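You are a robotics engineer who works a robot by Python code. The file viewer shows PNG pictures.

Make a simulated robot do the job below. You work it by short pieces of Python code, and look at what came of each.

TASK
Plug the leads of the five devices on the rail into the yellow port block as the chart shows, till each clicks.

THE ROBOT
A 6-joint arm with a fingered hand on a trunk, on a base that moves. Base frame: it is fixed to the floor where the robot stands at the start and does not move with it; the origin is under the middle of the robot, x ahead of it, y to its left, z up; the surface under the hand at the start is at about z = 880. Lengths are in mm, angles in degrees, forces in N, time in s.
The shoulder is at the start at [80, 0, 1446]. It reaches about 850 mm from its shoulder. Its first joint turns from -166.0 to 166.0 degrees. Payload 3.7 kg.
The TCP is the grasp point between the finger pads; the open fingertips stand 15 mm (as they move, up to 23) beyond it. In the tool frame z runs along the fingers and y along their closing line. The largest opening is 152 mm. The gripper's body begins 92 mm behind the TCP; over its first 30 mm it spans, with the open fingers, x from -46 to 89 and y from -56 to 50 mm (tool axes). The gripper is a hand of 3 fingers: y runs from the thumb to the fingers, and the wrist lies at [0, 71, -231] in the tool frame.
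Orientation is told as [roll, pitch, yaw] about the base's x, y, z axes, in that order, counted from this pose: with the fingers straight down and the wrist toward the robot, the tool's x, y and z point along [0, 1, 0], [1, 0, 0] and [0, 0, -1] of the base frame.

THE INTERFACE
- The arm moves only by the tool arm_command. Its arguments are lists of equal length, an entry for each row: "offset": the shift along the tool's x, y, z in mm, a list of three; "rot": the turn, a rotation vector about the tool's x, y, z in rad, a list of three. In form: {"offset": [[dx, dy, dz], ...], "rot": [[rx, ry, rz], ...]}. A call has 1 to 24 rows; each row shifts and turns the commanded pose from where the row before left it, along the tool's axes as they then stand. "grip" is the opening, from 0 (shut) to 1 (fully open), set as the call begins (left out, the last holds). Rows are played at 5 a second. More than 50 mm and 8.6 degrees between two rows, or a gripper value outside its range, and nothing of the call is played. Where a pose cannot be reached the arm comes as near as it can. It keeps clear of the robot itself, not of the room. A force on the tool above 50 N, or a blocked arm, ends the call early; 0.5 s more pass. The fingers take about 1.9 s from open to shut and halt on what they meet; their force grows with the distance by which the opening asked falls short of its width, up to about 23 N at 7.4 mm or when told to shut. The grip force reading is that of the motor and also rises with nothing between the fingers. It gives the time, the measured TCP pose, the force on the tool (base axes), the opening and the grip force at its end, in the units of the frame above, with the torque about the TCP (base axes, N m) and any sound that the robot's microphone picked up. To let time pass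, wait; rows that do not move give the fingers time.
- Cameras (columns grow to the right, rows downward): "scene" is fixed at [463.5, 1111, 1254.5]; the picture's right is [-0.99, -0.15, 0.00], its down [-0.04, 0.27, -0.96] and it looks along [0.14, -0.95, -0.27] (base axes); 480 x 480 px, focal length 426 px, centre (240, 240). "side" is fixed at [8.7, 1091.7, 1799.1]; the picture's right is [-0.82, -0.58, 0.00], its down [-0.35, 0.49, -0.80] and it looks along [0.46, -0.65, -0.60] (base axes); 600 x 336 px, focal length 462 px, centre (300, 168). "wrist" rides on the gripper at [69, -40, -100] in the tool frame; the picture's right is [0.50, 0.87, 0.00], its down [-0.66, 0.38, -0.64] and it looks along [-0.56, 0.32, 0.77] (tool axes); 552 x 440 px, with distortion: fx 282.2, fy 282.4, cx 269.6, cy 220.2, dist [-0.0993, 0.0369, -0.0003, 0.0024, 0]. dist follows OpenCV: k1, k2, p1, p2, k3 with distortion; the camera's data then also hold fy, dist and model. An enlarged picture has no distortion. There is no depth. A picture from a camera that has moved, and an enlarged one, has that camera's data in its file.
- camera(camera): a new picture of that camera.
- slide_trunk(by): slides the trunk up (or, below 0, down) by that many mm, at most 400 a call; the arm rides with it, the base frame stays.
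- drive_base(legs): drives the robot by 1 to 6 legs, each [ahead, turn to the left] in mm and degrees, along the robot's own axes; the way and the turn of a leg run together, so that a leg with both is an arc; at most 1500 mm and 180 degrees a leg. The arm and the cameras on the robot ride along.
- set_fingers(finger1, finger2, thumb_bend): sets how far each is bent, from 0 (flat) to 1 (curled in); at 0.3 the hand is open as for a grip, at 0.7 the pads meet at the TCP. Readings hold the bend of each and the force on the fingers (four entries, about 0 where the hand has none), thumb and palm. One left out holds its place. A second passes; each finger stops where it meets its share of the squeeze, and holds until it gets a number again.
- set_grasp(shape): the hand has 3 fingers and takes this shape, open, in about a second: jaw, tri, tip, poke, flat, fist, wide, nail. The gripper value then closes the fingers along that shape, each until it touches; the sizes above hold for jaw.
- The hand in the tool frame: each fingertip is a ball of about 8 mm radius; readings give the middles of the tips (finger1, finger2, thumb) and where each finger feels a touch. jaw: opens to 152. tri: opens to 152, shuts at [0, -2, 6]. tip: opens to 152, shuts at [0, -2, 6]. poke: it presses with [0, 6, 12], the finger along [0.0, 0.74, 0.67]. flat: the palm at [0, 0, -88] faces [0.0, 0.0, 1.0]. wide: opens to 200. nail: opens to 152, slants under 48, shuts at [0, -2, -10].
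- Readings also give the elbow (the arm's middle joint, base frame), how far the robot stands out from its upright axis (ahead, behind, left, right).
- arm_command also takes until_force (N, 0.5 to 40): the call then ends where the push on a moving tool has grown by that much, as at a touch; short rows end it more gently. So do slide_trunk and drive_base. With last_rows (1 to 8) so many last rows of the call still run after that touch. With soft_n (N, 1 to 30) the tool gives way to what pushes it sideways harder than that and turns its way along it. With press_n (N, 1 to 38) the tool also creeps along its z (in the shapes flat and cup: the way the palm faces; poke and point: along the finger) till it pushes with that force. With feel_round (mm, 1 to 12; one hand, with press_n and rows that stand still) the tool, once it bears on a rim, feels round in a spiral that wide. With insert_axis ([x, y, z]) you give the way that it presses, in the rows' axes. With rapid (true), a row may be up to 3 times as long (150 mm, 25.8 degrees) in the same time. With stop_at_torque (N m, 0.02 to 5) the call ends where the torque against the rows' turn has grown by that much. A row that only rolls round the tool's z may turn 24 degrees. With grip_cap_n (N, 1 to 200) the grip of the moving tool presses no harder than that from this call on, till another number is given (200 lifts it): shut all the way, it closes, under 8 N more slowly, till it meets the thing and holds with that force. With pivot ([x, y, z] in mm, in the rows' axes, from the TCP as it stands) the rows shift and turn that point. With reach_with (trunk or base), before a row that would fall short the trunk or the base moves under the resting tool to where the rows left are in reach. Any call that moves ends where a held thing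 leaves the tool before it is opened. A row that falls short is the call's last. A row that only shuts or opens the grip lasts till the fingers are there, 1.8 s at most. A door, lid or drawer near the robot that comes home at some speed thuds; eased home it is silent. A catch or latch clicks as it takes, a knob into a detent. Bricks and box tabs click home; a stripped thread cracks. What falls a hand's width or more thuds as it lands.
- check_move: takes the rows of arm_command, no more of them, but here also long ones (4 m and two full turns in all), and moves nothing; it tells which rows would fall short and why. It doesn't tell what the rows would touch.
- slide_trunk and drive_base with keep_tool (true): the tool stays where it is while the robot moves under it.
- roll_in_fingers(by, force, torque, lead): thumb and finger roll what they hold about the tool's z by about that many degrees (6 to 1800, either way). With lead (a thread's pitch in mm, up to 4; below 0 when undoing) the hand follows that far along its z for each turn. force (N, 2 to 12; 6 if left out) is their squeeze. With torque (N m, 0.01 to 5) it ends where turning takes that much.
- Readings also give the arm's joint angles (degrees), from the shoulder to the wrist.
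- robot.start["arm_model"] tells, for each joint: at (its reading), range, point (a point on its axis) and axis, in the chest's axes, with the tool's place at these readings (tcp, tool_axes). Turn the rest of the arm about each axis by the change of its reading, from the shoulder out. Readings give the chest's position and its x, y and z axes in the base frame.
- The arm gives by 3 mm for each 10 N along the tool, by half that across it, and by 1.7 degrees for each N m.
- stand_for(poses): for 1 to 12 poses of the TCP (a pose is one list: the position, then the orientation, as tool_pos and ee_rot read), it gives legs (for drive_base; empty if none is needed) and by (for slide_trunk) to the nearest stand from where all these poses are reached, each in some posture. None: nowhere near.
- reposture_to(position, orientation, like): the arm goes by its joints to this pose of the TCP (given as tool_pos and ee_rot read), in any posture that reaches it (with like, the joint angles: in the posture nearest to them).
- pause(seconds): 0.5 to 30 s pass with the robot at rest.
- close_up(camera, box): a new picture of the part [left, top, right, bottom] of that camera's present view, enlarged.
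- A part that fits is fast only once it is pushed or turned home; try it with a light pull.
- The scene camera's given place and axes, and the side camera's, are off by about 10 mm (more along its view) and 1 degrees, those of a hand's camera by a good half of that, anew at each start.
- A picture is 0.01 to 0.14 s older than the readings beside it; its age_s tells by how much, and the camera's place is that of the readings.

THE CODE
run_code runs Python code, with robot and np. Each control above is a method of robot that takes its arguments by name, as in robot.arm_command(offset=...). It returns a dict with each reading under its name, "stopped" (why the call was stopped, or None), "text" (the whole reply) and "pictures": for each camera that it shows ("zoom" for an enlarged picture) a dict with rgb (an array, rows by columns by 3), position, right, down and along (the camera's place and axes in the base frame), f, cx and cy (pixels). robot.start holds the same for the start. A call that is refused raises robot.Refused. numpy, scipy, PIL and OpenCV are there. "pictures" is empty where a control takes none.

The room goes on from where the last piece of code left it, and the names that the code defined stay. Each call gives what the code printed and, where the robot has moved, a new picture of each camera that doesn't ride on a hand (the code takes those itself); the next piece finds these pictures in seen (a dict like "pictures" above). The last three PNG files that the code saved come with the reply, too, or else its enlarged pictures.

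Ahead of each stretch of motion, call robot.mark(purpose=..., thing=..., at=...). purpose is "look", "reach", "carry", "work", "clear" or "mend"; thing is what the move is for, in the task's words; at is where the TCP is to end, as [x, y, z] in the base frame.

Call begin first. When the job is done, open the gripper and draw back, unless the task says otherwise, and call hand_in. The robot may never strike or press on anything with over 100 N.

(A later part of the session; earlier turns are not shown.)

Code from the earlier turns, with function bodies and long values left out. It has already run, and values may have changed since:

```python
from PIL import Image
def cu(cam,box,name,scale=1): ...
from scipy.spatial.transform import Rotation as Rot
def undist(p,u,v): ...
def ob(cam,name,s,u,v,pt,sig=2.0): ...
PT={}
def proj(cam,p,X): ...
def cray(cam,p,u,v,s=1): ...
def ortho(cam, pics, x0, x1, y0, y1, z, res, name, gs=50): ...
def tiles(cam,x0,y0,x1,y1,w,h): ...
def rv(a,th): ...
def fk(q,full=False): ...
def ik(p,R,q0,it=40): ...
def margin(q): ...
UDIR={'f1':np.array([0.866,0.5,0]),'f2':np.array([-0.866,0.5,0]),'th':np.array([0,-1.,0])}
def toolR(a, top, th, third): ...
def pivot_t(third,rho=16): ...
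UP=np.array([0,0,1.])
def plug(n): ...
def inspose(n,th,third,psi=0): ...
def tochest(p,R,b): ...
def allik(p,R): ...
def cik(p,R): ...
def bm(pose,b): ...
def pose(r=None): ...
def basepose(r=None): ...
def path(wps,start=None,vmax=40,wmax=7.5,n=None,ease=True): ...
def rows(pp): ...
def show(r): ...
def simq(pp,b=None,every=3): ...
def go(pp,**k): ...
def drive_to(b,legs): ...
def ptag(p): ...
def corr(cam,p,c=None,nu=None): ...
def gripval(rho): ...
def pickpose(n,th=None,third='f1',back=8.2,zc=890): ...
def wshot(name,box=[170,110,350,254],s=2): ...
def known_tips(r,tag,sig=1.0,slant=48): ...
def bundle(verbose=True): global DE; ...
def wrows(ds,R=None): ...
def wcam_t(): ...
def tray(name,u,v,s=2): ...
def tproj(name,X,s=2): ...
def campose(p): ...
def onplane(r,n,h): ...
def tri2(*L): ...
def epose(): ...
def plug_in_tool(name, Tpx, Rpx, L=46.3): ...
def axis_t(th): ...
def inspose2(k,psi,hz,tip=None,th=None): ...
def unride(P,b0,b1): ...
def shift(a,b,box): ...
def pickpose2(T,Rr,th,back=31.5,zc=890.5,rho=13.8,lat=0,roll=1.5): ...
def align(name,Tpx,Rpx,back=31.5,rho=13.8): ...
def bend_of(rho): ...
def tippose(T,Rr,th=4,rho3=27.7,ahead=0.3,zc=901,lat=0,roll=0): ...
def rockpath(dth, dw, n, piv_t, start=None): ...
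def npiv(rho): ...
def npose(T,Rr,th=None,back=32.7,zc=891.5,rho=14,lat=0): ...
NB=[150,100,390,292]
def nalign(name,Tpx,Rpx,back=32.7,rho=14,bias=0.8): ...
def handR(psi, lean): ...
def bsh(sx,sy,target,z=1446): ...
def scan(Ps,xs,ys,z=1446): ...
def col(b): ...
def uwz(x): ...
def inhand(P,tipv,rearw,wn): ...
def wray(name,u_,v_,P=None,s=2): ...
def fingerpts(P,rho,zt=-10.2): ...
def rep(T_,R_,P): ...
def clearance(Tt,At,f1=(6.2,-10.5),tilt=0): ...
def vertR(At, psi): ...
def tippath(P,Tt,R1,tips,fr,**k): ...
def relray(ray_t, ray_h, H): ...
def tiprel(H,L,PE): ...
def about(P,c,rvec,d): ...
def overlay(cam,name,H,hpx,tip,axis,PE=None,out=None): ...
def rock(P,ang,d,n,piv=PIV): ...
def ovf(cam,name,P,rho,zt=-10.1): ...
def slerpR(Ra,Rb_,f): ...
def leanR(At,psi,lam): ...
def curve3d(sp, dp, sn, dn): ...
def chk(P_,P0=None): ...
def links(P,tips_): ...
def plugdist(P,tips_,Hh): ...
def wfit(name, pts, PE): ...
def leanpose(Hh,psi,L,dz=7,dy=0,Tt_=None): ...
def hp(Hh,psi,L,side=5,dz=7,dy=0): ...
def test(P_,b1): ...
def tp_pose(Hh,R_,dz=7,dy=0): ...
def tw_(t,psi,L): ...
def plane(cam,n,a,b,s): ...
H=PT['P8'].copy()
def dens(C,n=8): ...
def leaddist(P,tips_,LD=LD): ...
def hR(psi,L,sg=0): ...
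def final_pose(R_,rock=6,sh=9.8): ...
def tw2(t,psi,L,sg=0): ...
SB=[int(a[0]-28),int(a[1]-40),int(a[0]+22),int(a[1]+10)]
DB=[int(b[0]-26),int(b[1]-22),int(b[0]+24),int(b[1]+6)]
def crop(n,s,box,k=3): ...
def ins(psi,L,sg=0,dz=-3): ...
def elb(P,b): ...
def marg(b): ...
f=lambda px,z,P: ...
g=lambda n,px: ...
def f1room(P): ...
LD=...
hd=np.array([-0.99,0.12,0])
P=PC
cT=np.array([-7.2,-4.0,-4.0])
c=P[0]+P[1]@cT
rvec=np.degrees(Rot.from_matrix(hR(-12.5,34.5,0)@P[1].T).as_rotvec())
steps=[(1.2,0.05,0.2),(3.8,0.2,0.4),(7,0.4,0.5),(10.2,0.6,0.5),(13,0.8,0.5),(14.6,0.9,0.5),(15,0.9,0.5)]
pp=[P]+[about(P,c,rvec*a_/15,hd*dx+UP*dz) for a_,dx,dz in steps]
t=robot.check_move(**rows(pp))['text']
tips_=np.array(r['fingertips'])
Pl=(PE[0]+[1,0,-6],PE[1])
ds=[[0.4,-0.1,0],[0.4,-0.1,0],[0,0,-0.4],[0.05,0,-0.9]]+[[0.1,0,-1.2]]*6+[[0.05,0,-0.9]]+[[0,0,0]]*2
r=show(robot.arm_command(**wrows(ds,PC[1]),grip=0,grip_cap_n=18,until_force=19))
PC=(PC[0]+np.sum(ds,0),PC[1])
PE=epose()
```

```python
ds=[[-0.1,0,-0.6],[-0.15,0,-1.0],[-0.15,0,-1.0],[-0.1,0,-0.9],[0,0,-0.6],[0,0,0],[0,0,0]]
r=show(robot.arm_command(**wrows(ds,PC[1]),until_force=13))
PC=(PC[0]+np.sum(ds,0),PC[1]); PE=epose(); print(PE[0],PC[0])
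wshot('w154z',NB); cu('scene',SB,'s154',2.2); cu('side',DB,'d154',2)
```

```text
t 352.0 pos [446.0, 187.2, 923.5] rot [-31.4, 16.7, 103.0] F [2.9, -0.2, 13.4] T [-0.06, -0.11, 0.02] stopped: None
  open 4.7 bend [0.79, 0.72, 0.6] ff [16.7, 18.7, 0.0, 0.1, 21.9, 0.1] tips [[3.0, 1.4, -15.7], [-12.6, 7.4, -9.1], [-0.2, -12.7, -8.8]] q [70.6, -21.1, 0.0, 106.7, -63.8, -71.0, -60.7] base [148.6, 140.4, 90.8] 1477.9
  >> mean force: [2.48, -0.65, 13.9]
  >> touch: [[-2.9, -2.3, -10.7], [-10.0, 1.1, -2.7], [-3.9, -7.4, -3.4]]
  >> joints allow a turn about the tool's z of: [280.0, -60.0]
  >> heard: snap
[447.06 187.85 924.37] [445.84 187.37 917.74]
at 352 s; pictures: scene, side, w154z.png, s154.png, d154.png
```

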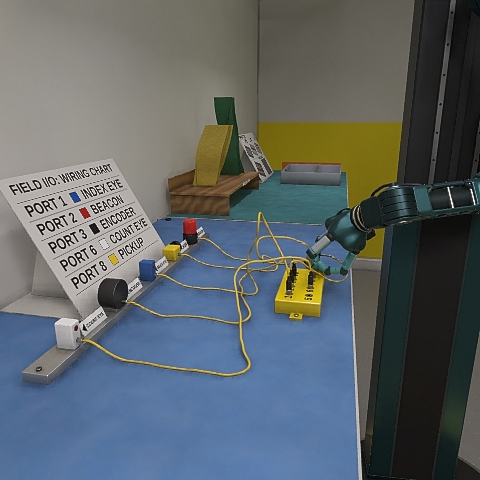

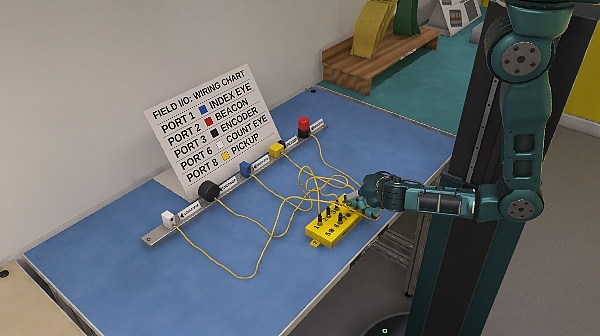

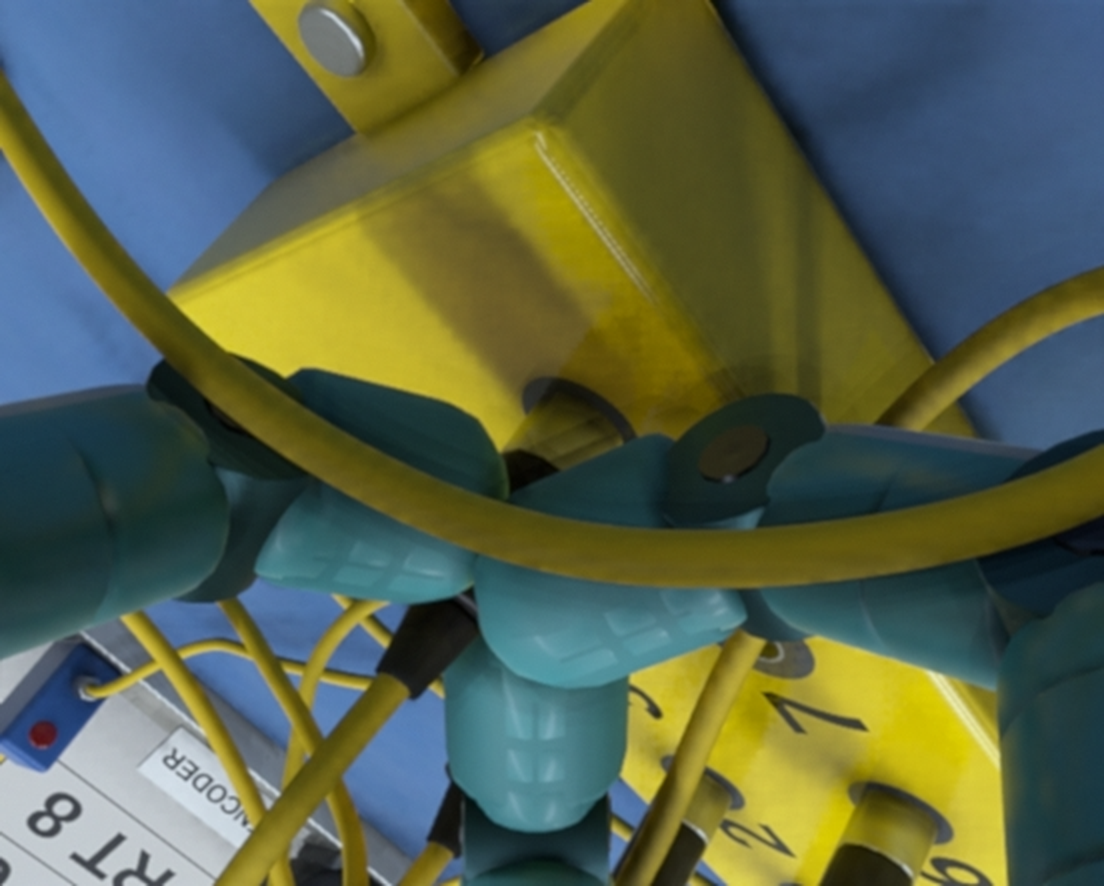

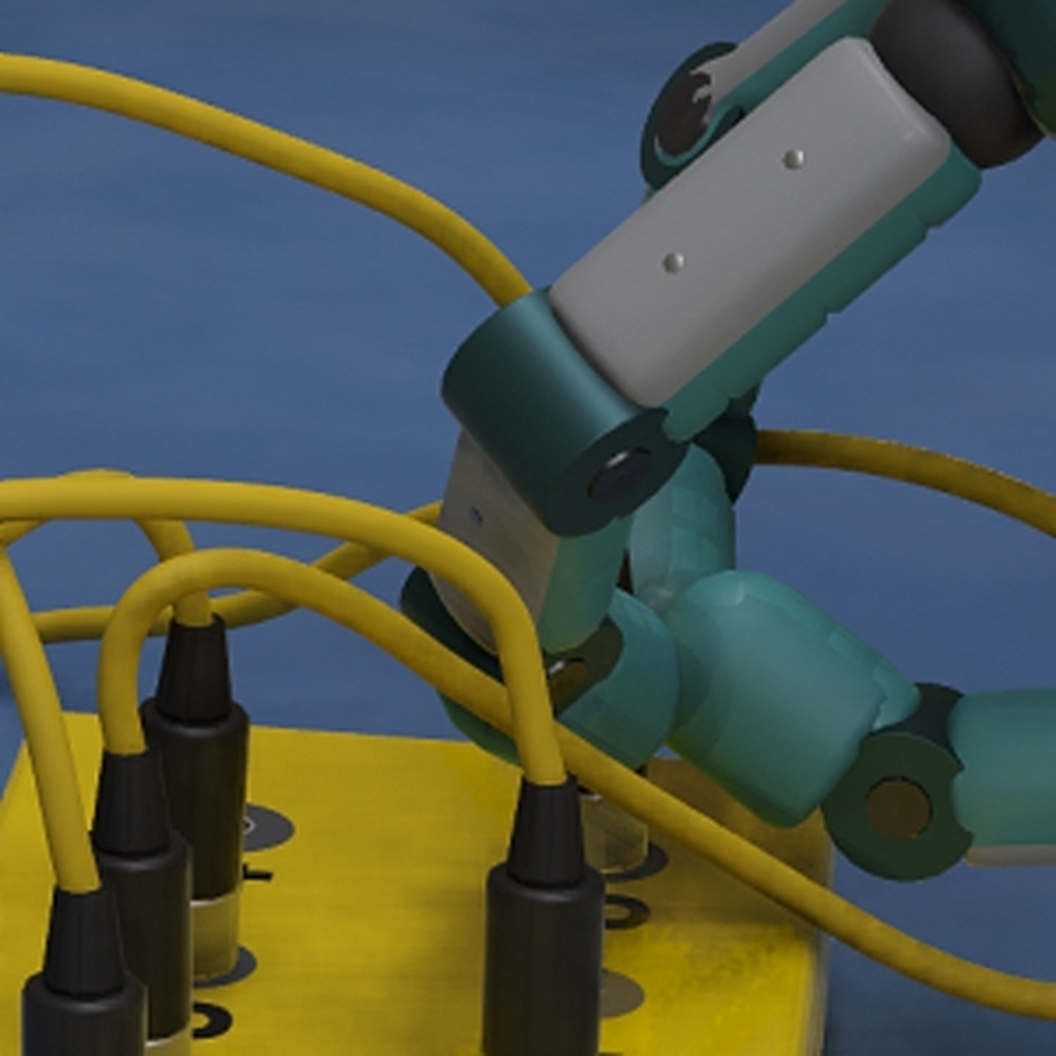

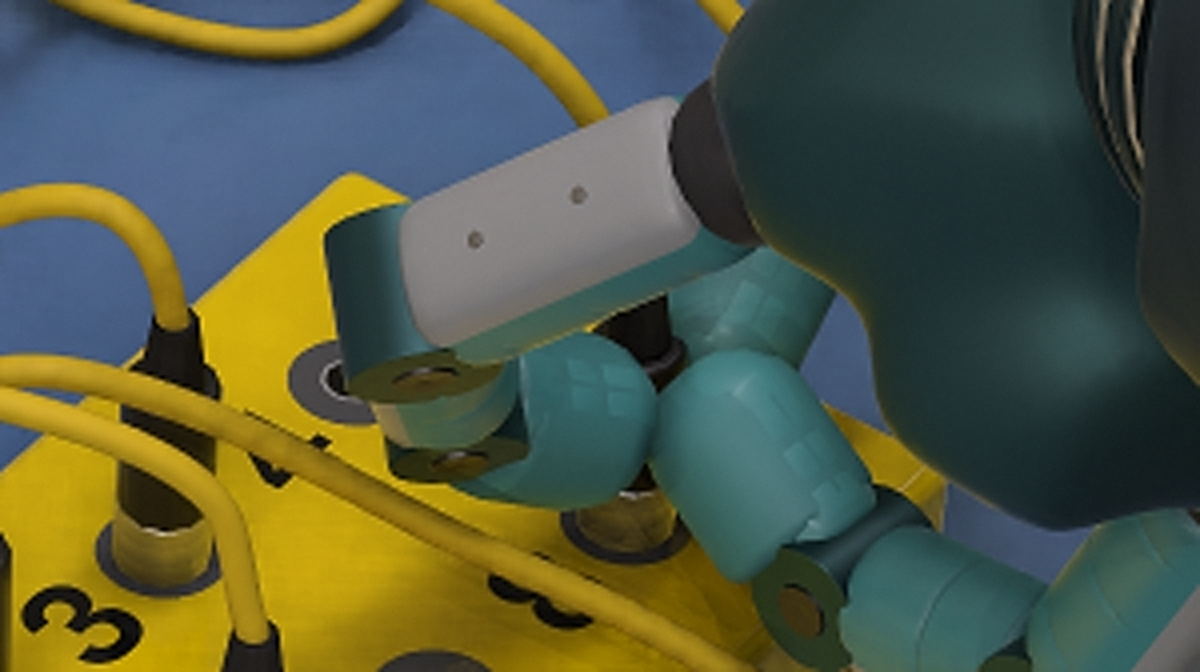

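```python
ds=[[0.2,0,1.4],[0.3,0,2.2],[0.2,0,2.2],[0.1,0,1.7],[0,0,1.2],[0,0,0],[0,0,0],[0,0,0]]
robot.mark(purpose='work',thing="light pull on pickup's plug",at=[447,188,926])
r=show(robot.arm_command(**wrows(ds,PC[1])))
PC=(PC[0]+np.sum(ds,0),PC[1]); PE=epose(); print(PE[0],PC[0])
wshot('w155z',NB); cu('scene',SB,'s155',2.2); cu('side',DB,'d155',2)
```

```text
t 354.1 pos [446.5, 186.3, 925.5] rot [-30.6, 16.5, 103.2] F [0.2, -0.3, -3.4] T [-0.03, -0.04, -0.02] stopped: None
  open 3.6 bend [0.76, 0.72, 0.6] ff [8.3, 18.9, 0.0, 0.0, 20.3, 0.1] tips [[5.2, 2.8, -11.7], [-11.5, 7.2, -7.7], [0.1, -12.8, -7.3]] q [70.8, -21.0, 0.0, 107.3, -63.1, -71.5, -62.1] base [148.6, 140.4, 90.8] 1477.7
  >> mean force: [0.76, 0.14, -2.81]
  >> touch: [[-0.8, 0.0, -5.7], [-9.6, 0.7, -2.9], [-4.4, -7.2, -2.7]]
  >> joints allow a turn about the tool's z of: [280.0, -60.0]
[446.41 187.49 925.44] [446.64 187.37 926.44]
at 354 s; pictures: scene, side, w155z.png, s155.png, d155.png
```

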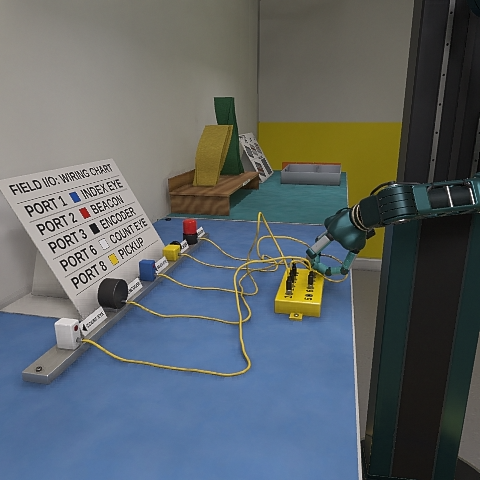

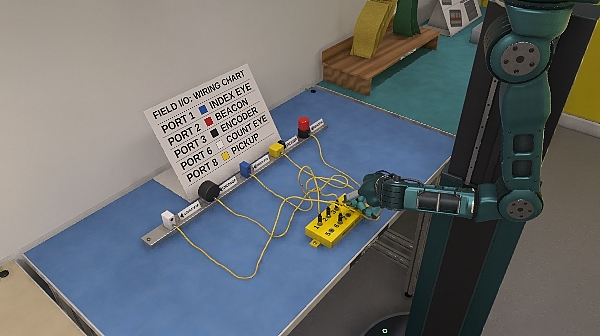

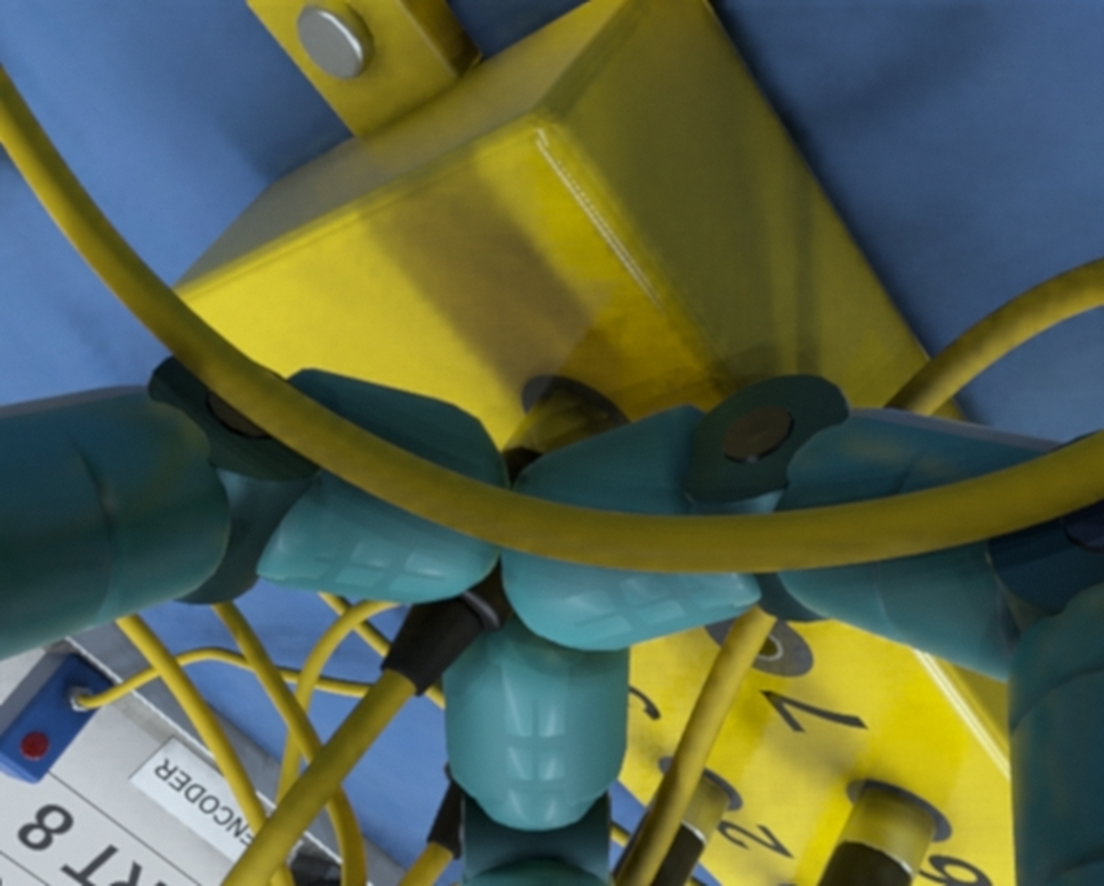

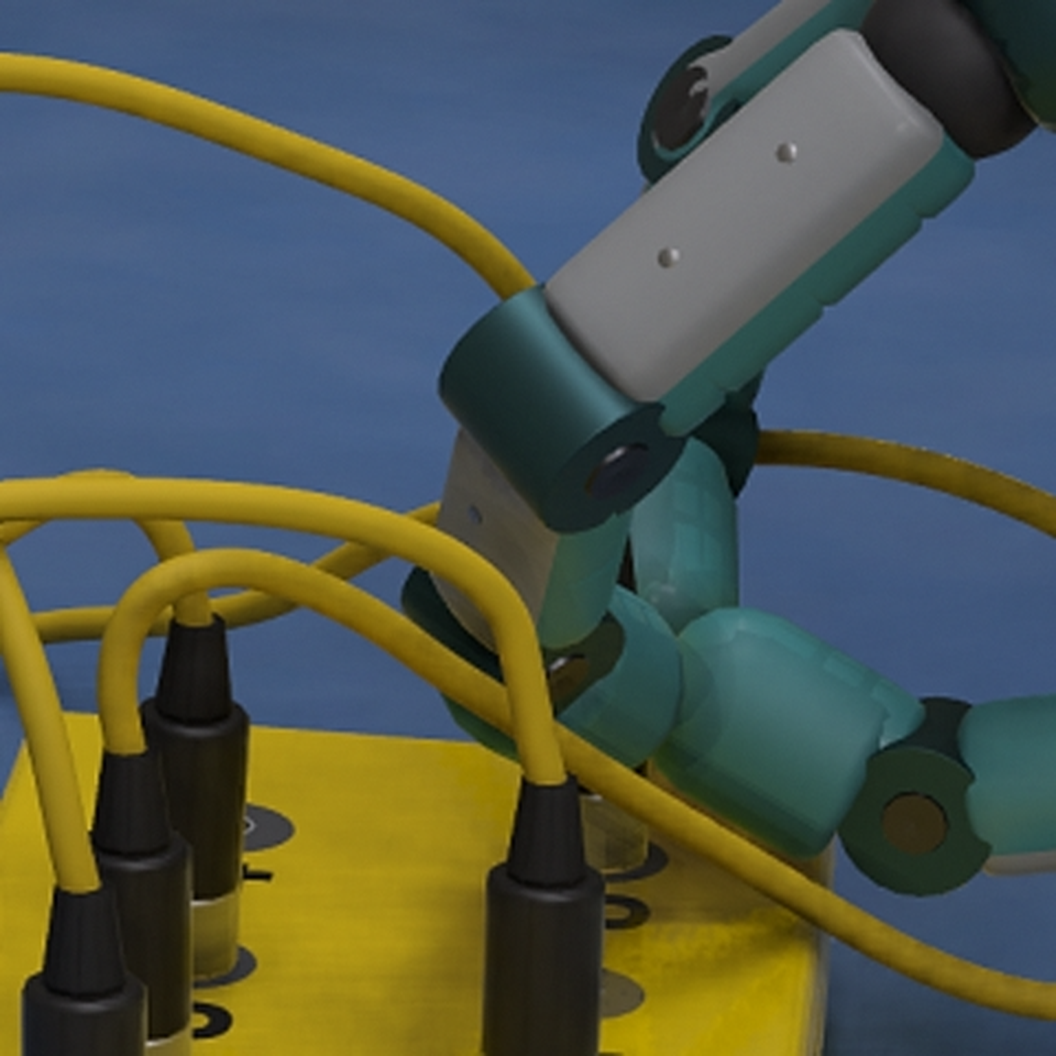

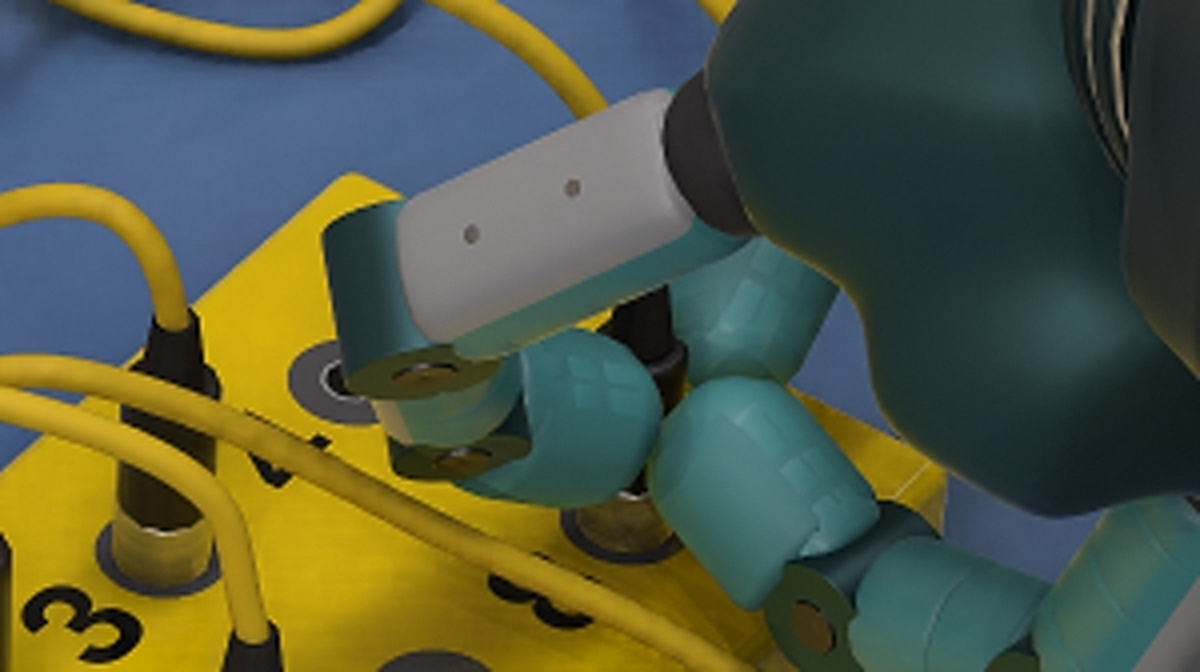

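```python
P=PC; c=P[0]+P[1]@np.array([-7.0,-3.3,-3.0])
rvec=np.degrees(Rot.from_matrix(hR(-12.5,24.5,0)@P[1].T).as_rotvec())
p1=about(P,c,rvec*0.3,[0,0,-0.3]); p2=about(P,c,rvec*0.7,[0.5,0,0.3]); p3=about(P,c,rvec,[1.5,0,3])
wps=[(p3[0]+[0.5,0,14],hR(-12.5,20,0)),(p3[0]+[-6,1,36],hR(-12,16,0)),(p3[0]+[-22,1,62],hR(-11,14,0))]
pp=[P,p1,p2]+path(wps,start=p3,vmax=12,wmax=5)
t=robot.check_move(**rows(pp))['text']; print(len(pp),t[:40],simq(pp,every=4))
tipsO=[UDIR[k]*18-UP*9.7 for k in ('f1','f2','th')]; tips_=np.array(tipsO)
OWN=dens(np.array([H+[0,0,37],H+[2,0,50],H+[10,0,62],H+[28,0,74],H+[60,0,88]]))
for Q in pp: print(Q[0].round(),leaddist(Q,tipsO,LD),min(v[0] for v in leaddist(Q,tipsO,OWN).values()),[round(float(v)+2,1) for v in plugdist(Q,tipsO,H-[0,0,0]).values()],float(min(plugdist(Q,tipsO,PT['P3']).values())),[float(x) for x in f1room(Q)[:2]])
```

```text
0 [446.64 187.37 926.44] 39 [ 70 -21 108 -63 -72 -62]
    4 [447.35 187.61 934.05] 35 [ 76 -16 112 -52 -78 -82]
    8 [440.55 188.61 967.56] 27 [ 78 -13 120 -46 -87 -97]
    12 [425.05 188.61 992.36] 20 [  79  -14  127  -45  -92 -103]
13 every row is in reach
fingertips at the  20.427426602069644
[447. 187. 926.] {'f1': (1, 11), 'f2': (2, 9), 'th': (2, 7)} 5 [10.7, 2.2, 1.2] 18.0 [9.8, 9.0]
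[446. 187. 926.] {'f1': (3, 3), 'f2': (2, 8), 'th': (2, 7)} 5 [11.1, 2.1, 1.1] 17.2 [11.3, 10.2]
[446. 188. 927.] {'f1': (5, 5), 'f2': (3, 9), 'th': (3, 7)} 4 [11.1, 2.2, 1.0] 15.9 [13.7, 11.9]
[447. 188. 930.] {'f1': (7, 6), 'f2': (5, 9), 'th': (6, 7)} 3 [10.4, 3.0, 1.4] 14.7 [16.8, 14.2]
[447. 188. 934.] {'f1': (7, 1), 'f2': (7, 10), 'th': (8, 11)} 2 [10.0, 4.2, 2.4] 14.5 [20.2, 17.3]
[448. 188. 941.] {'f1': (9, 2), 'f2': (11, 15), 'th': (13, 16)} 2 [10.5, 5.2, 3.4] 15.7 [27.8, 24.7]
[447. 188. 950.] {'f1': (11, 6), 'f2': (17, 20), 'th': (18, 19)} 3 [12.9, 9.7, 8.3] 20.2 [37.6, 34.5]
[444. 188. 959.] {'f1': (14, 16), 'f2': (23, 26), 'th': (23, 27)} 5 [19.0, 16.1, 15.1] 27.5 [47.9, 44.8]
[441. 189. 968.] {'f1': (20, 25), 'f2': (30, 34), 'th': (28, 32)} 9 [26.7, 23.3, 22.9] 35.6 [57.7, 54.6]
[437. 189. 976.] {'f1': (27, 34), 'f2': (37, 41), 'th': (33, 39)} 15 [35.0, 30.8, 31.0] 44.0 [67.1, 64.0]
[432. 189. 983.] {'f1': (34, 42), 'f2': (45, 47), 'th': (38, 46)} 22 [44.0, 38.7, 39.3] 52.9 [76.5, 73.4]
[427. 189. 989.] {'f1': (39, 46), 'f2': (52, 53), 'th': (43, 52)} 29 [51.4, 45.2, 46.2] 60.3 [83.9, 80.9]
[425. 189. 992.] {'f1': (42, 50), 'f2': (55, 56), 'th': (45, 54)} 32 [55.1, 48.5, 49.6] 64.1 [87.6, 84.5]
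at 354 s; pictures: scene, side
```

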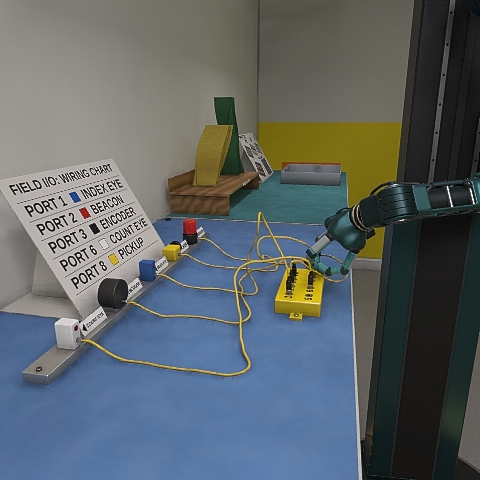

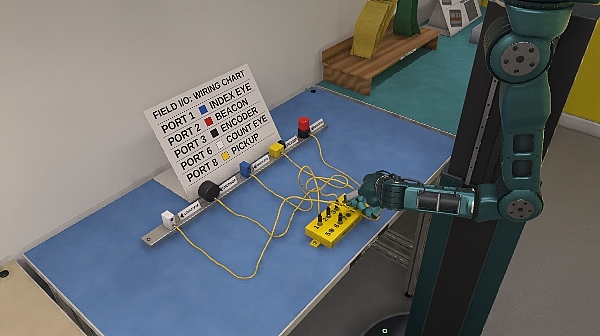

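```python
p1=about(P,c,rvec*0.3,[0,0,-0.3]); p2=about(P,c,rvec*0.7,[1.2,0,0.3]); p3=about(P,c,rvec,[3,0,3])
wps=[(p3[0]+[0.5,0,14],hR(-12.5,20,0)),(p3[0]+[-7,1,36],hR(-12,16,0)),(p3[0]+[-22,1,62],hR(-11,14,0))]
pp=[P,p1,p2]+path(wps,start=p3,vmax=12,wmax=5)
t=robot.check_move(**rows(pp))['text']; print(t[:30])
if t.startswith('every'):
    robot.mark(purpose='clear',thing="pickup's plug",at=pp[-1][0].round().tolist())
    r=go(pp,grip=gripval(19),grip_cap_n=10,until_force=9); PC=pp[-1]; PE=epose()
    wshot('w156z',[100,40,460,330]); cu('scene',[276,250,330,304],'s156',2.2); cu('side',[305,190,370,226],'d156',2)
```

```text
every row is in reach
fingerti
t 357.9 pos [427.1, 187.9, 991.7] rot [-12.0, 6.9, 108.4] F [0.7, 0.3, -0.7] T [-0.01, -0.02, 0.01] stopped: None
  open 22.1 bend [0.71, 0.7, 0.56] ff [0.0, 0.0, 0.0, 0.1, 0.0, 0.0] tips [[16.1, 9.3, -10.5], [-17.0, 9.4, -9.1], [-0.1, -20.2, -9.7]] q [79.3, -13.4, 0.0, 126.2, -44.8, -91.9, -103.2] base [148.6, 140.4, 90.8] 1478.7
  >> joints allow a turn about the tool's z of: [30.0, -60.0]
at 358 s; pictures: scene, side, w156z.png, s156.png, d156.png
```

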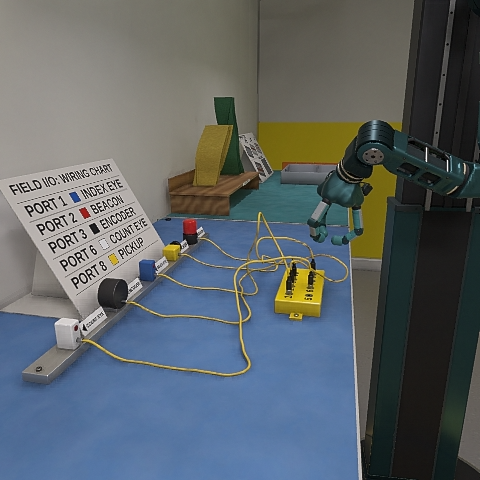

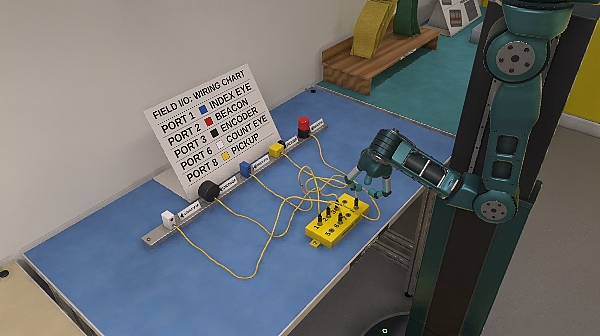

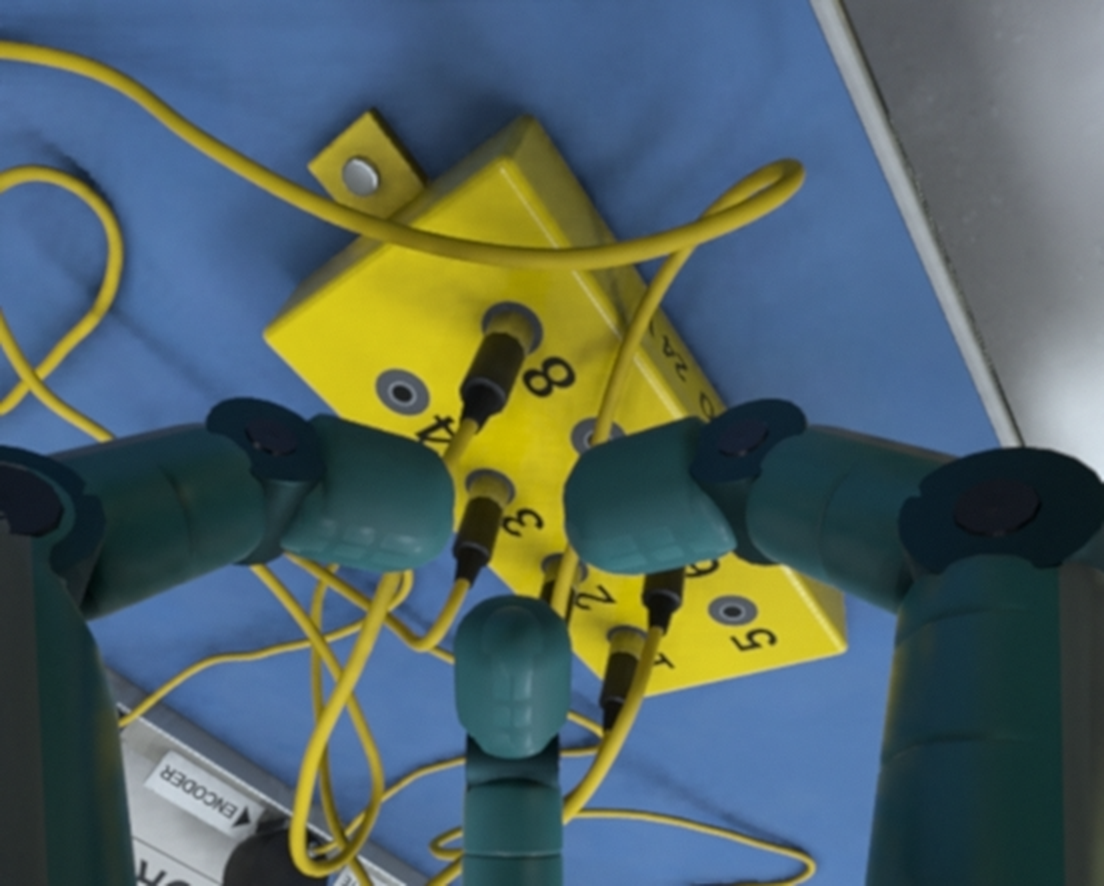

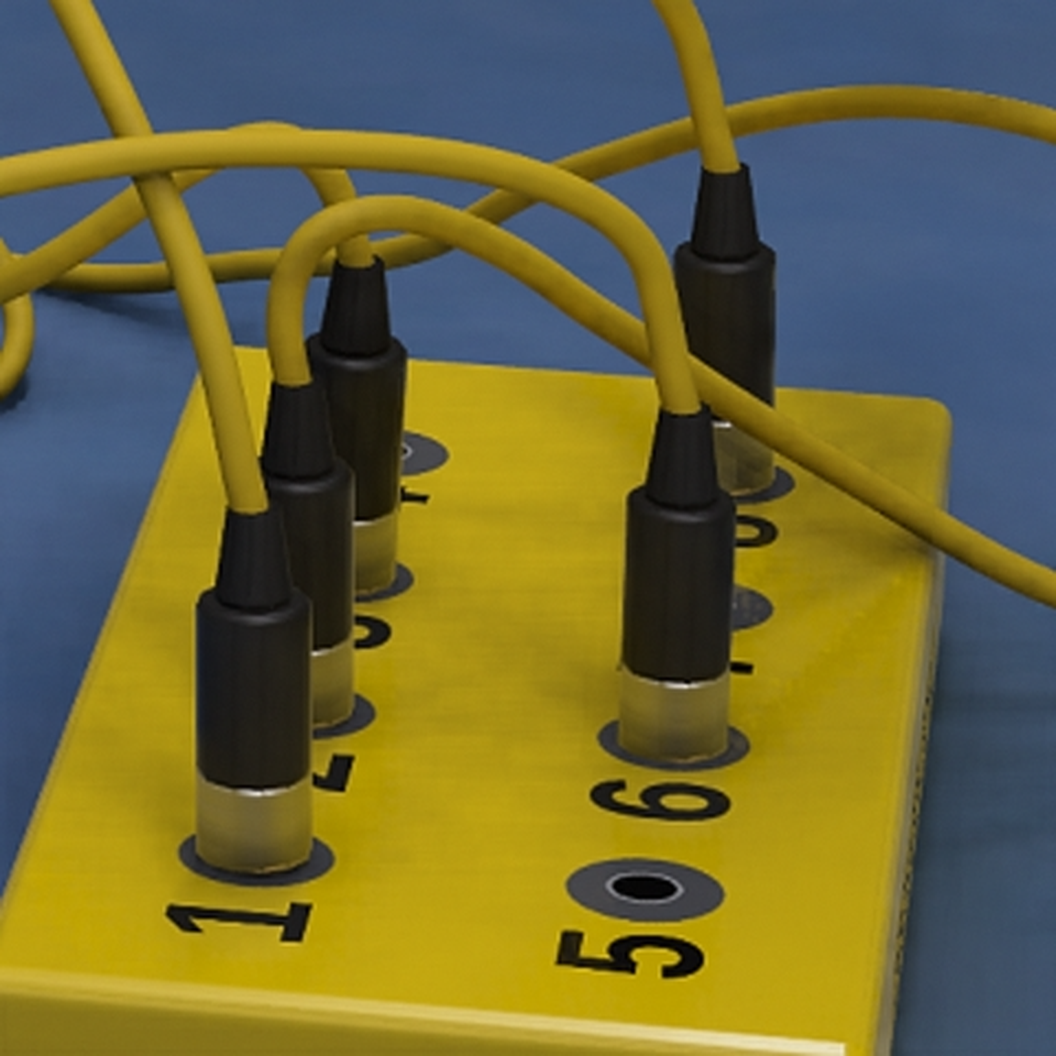

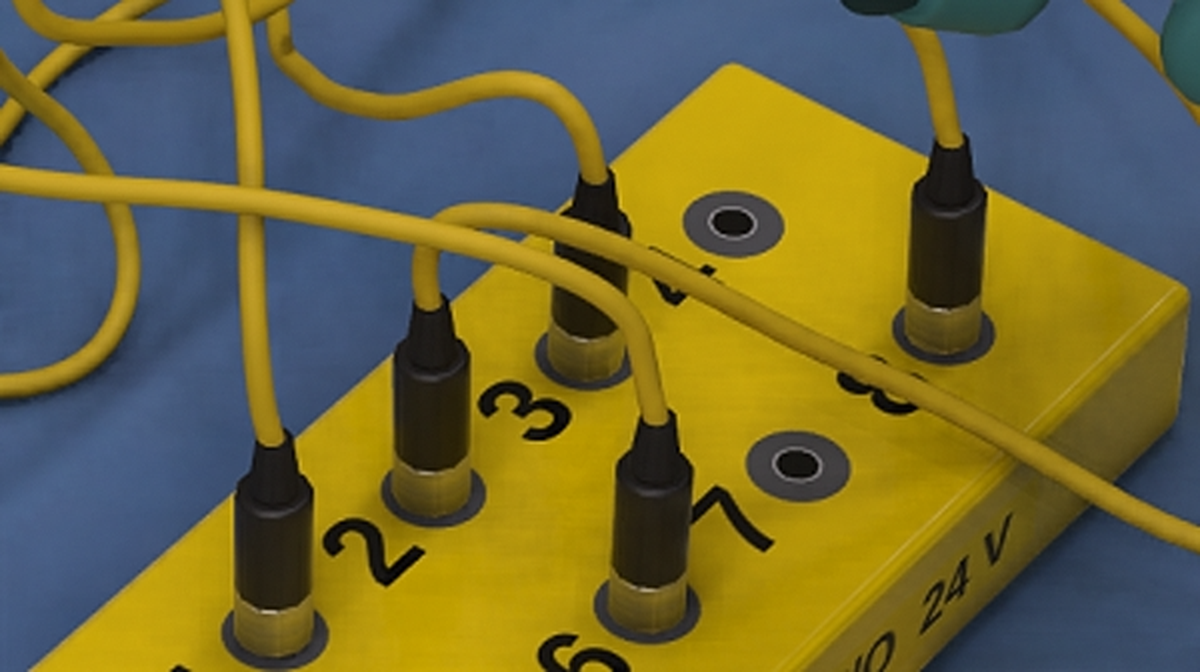

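```python
wps=[(PC[0]+[-1,-8,30],hR(-11,13,0)),(PC[0]+[0,-30,62],hR(-10,10,0))]
pp=path(wps,start=PC,vmax=14,wmax=5); t=robot.check_move(**rows(pp))['text']; m=simq(pp); print(len(pp),t[:40],m)
if t.startswith('every') and m>3:
    robot.mark(purpose='clear',thing="the five plugs in the port block",at=pp[-1][0].round().tolist())
    r=go(pp,grip=0.7); PC=pp[-1]
cu('scene',[0,140,360,400],'s157',2.4); cu('side',[130,55,400,290],'d157',2.2); cu('side',[308,196,368,230],'d157b',2)
```

```text
0 [426.55 188.61 992.36] 21 [  79  -14  126  -45  -92 -103]
    3 [ 425.61  182.98 1015.95] 16 [  80  -12  131  -44  -96 -108]
    6 [ 425.95  167.66 1044.21] 12 [  85   -9  135  -42 -100 -118]
    8 [ 426.55  158.61 1054.36] 11 [  88   -7  136  -41 -102 -123]
9 every row is in reach
fingertips at the  10.668714851220898
t 360.0 pos [426.1, 157.0, 1053.8] rot [-8.4, 4.9, 109.6] F [-0.7, 0.9, -0.7] T [-0.03, 0.01, -0.02] stopped: None
  open 103.1 bend [0.42, 0.42, 0.43] ff [0.0, 0.0, 0.0, 0.0, 0.0, 0.0] tips [[52.7, 30.1, 5.4], [-53.2, 30.3, 6.0], [-0.1, -60.9, 6.1]] q [88.8, -6.7, 0.0, 136.3, -40.8, -101.5, -123.4] base [148.6, 140.4, 90.8] 1478.7
  >> joints allow a turn about the tool's z of: [20.0, -50.0]
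at 360 s; pictures: scene, side, s157.png, d157.png, d157b.png
```

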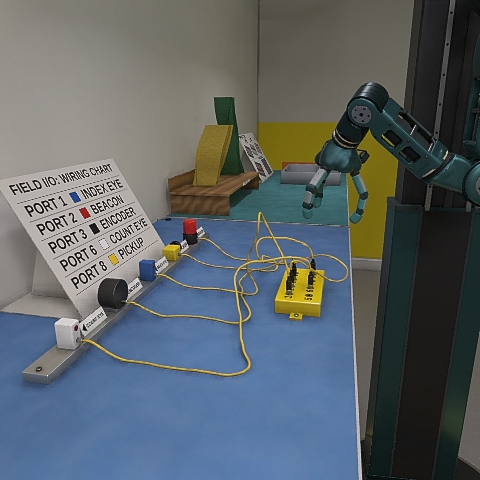

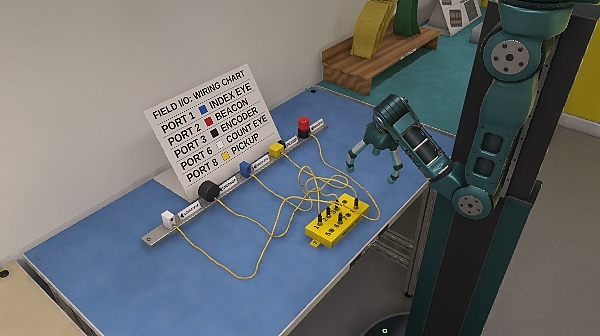

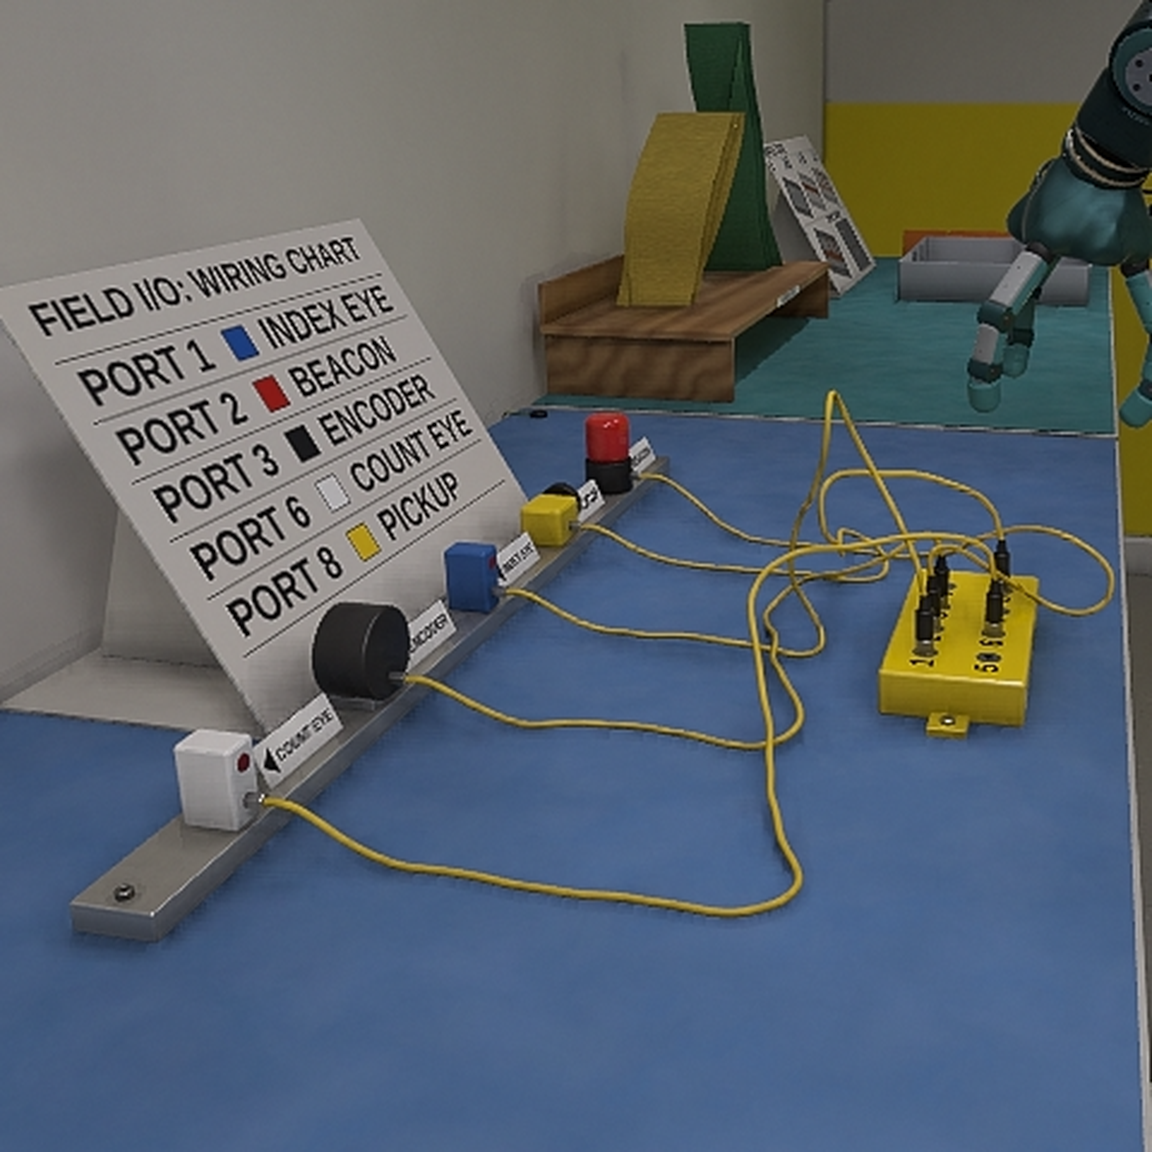

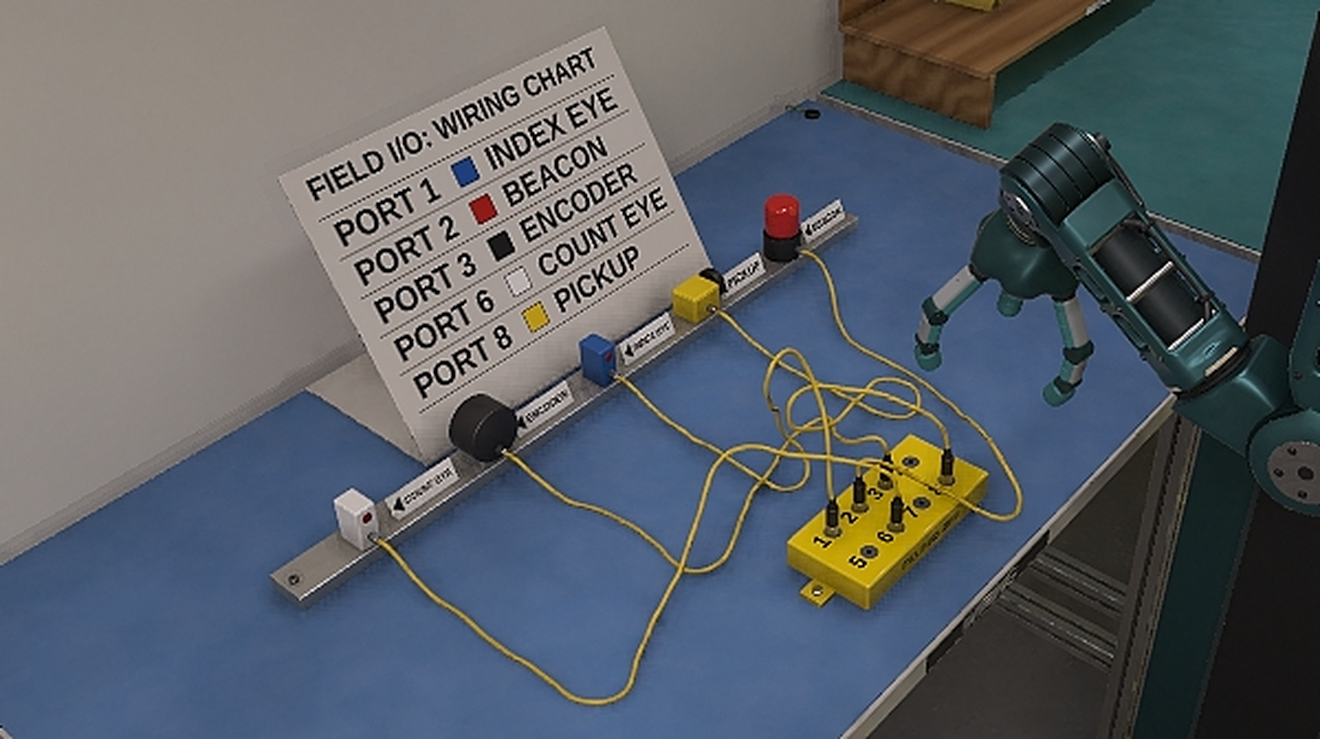

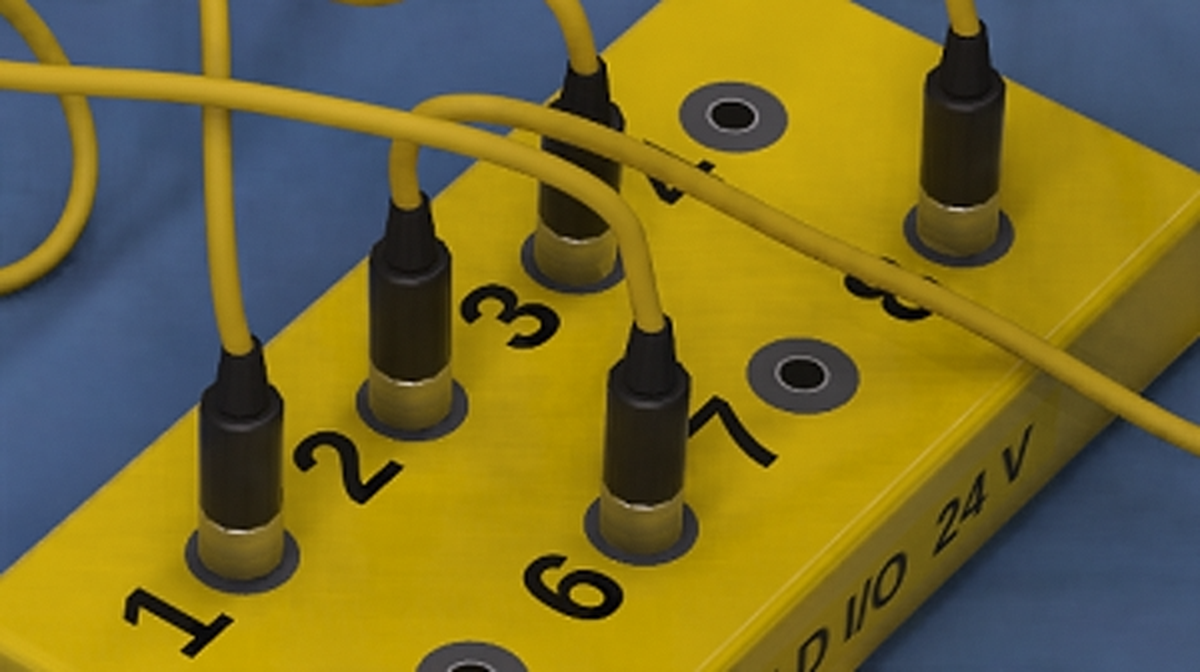

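```python
for k,s_,d_ in (('P1',(247,510),(272,439)),('P2',(292,381),(429,302)),('P3',(356,262),(593,177)),('P6',(683,409),(655,417)),('P8',(722,168),(949,141))):
    X,res=tri2(('scene','s156',*s_,2.2),('side','d156',*d_,2)); print(k,'top of plug from its port',(X-PT[k]).round(1),np.round(res,1))
ims=[]
for cam in ('side','scene'):
    a=np.asarray(robot.start['pictures'][cam]['rgb']).astype(np.uint8); b=np.asarray(robot.camera(camera=cam)['pictures'][cam]['rgb']).astype(np.uint8)
    Image.fromarray(np.hstack([a,b])).save('cmp_%s.png'%cam)
```

```text
P1 top of plug from its port [ 1.9 -0.1 37.7] [0.1 0.1]
P2 top of plug from its port [ 1.8  1.1 37.7] [0. 0.]
P3 top of plug from its port [-0.6  2.4 38. ] [0.1 0.1]
P6 top of plug from its port [ 0.5  0.4 37.7] [0.1 0.1]
P8 top of plug from its port [ 1.9  0.8 37.9] [0.1 0.1]
at 360 s; pictures: cmp_side.png, cmp_scene.png
```

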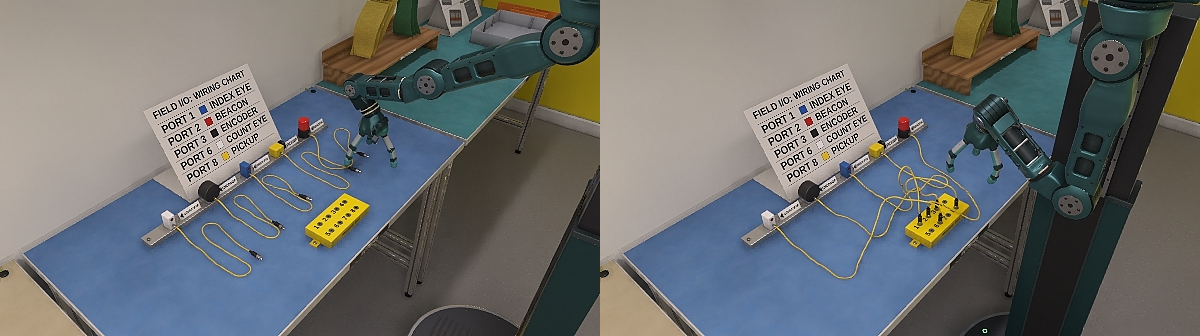

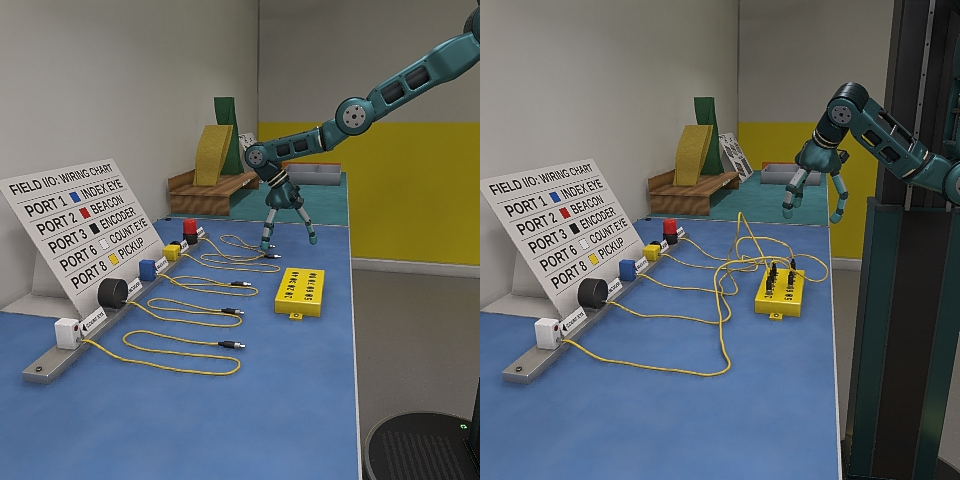

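Request:
hand_in()

```text
Handed in.
```

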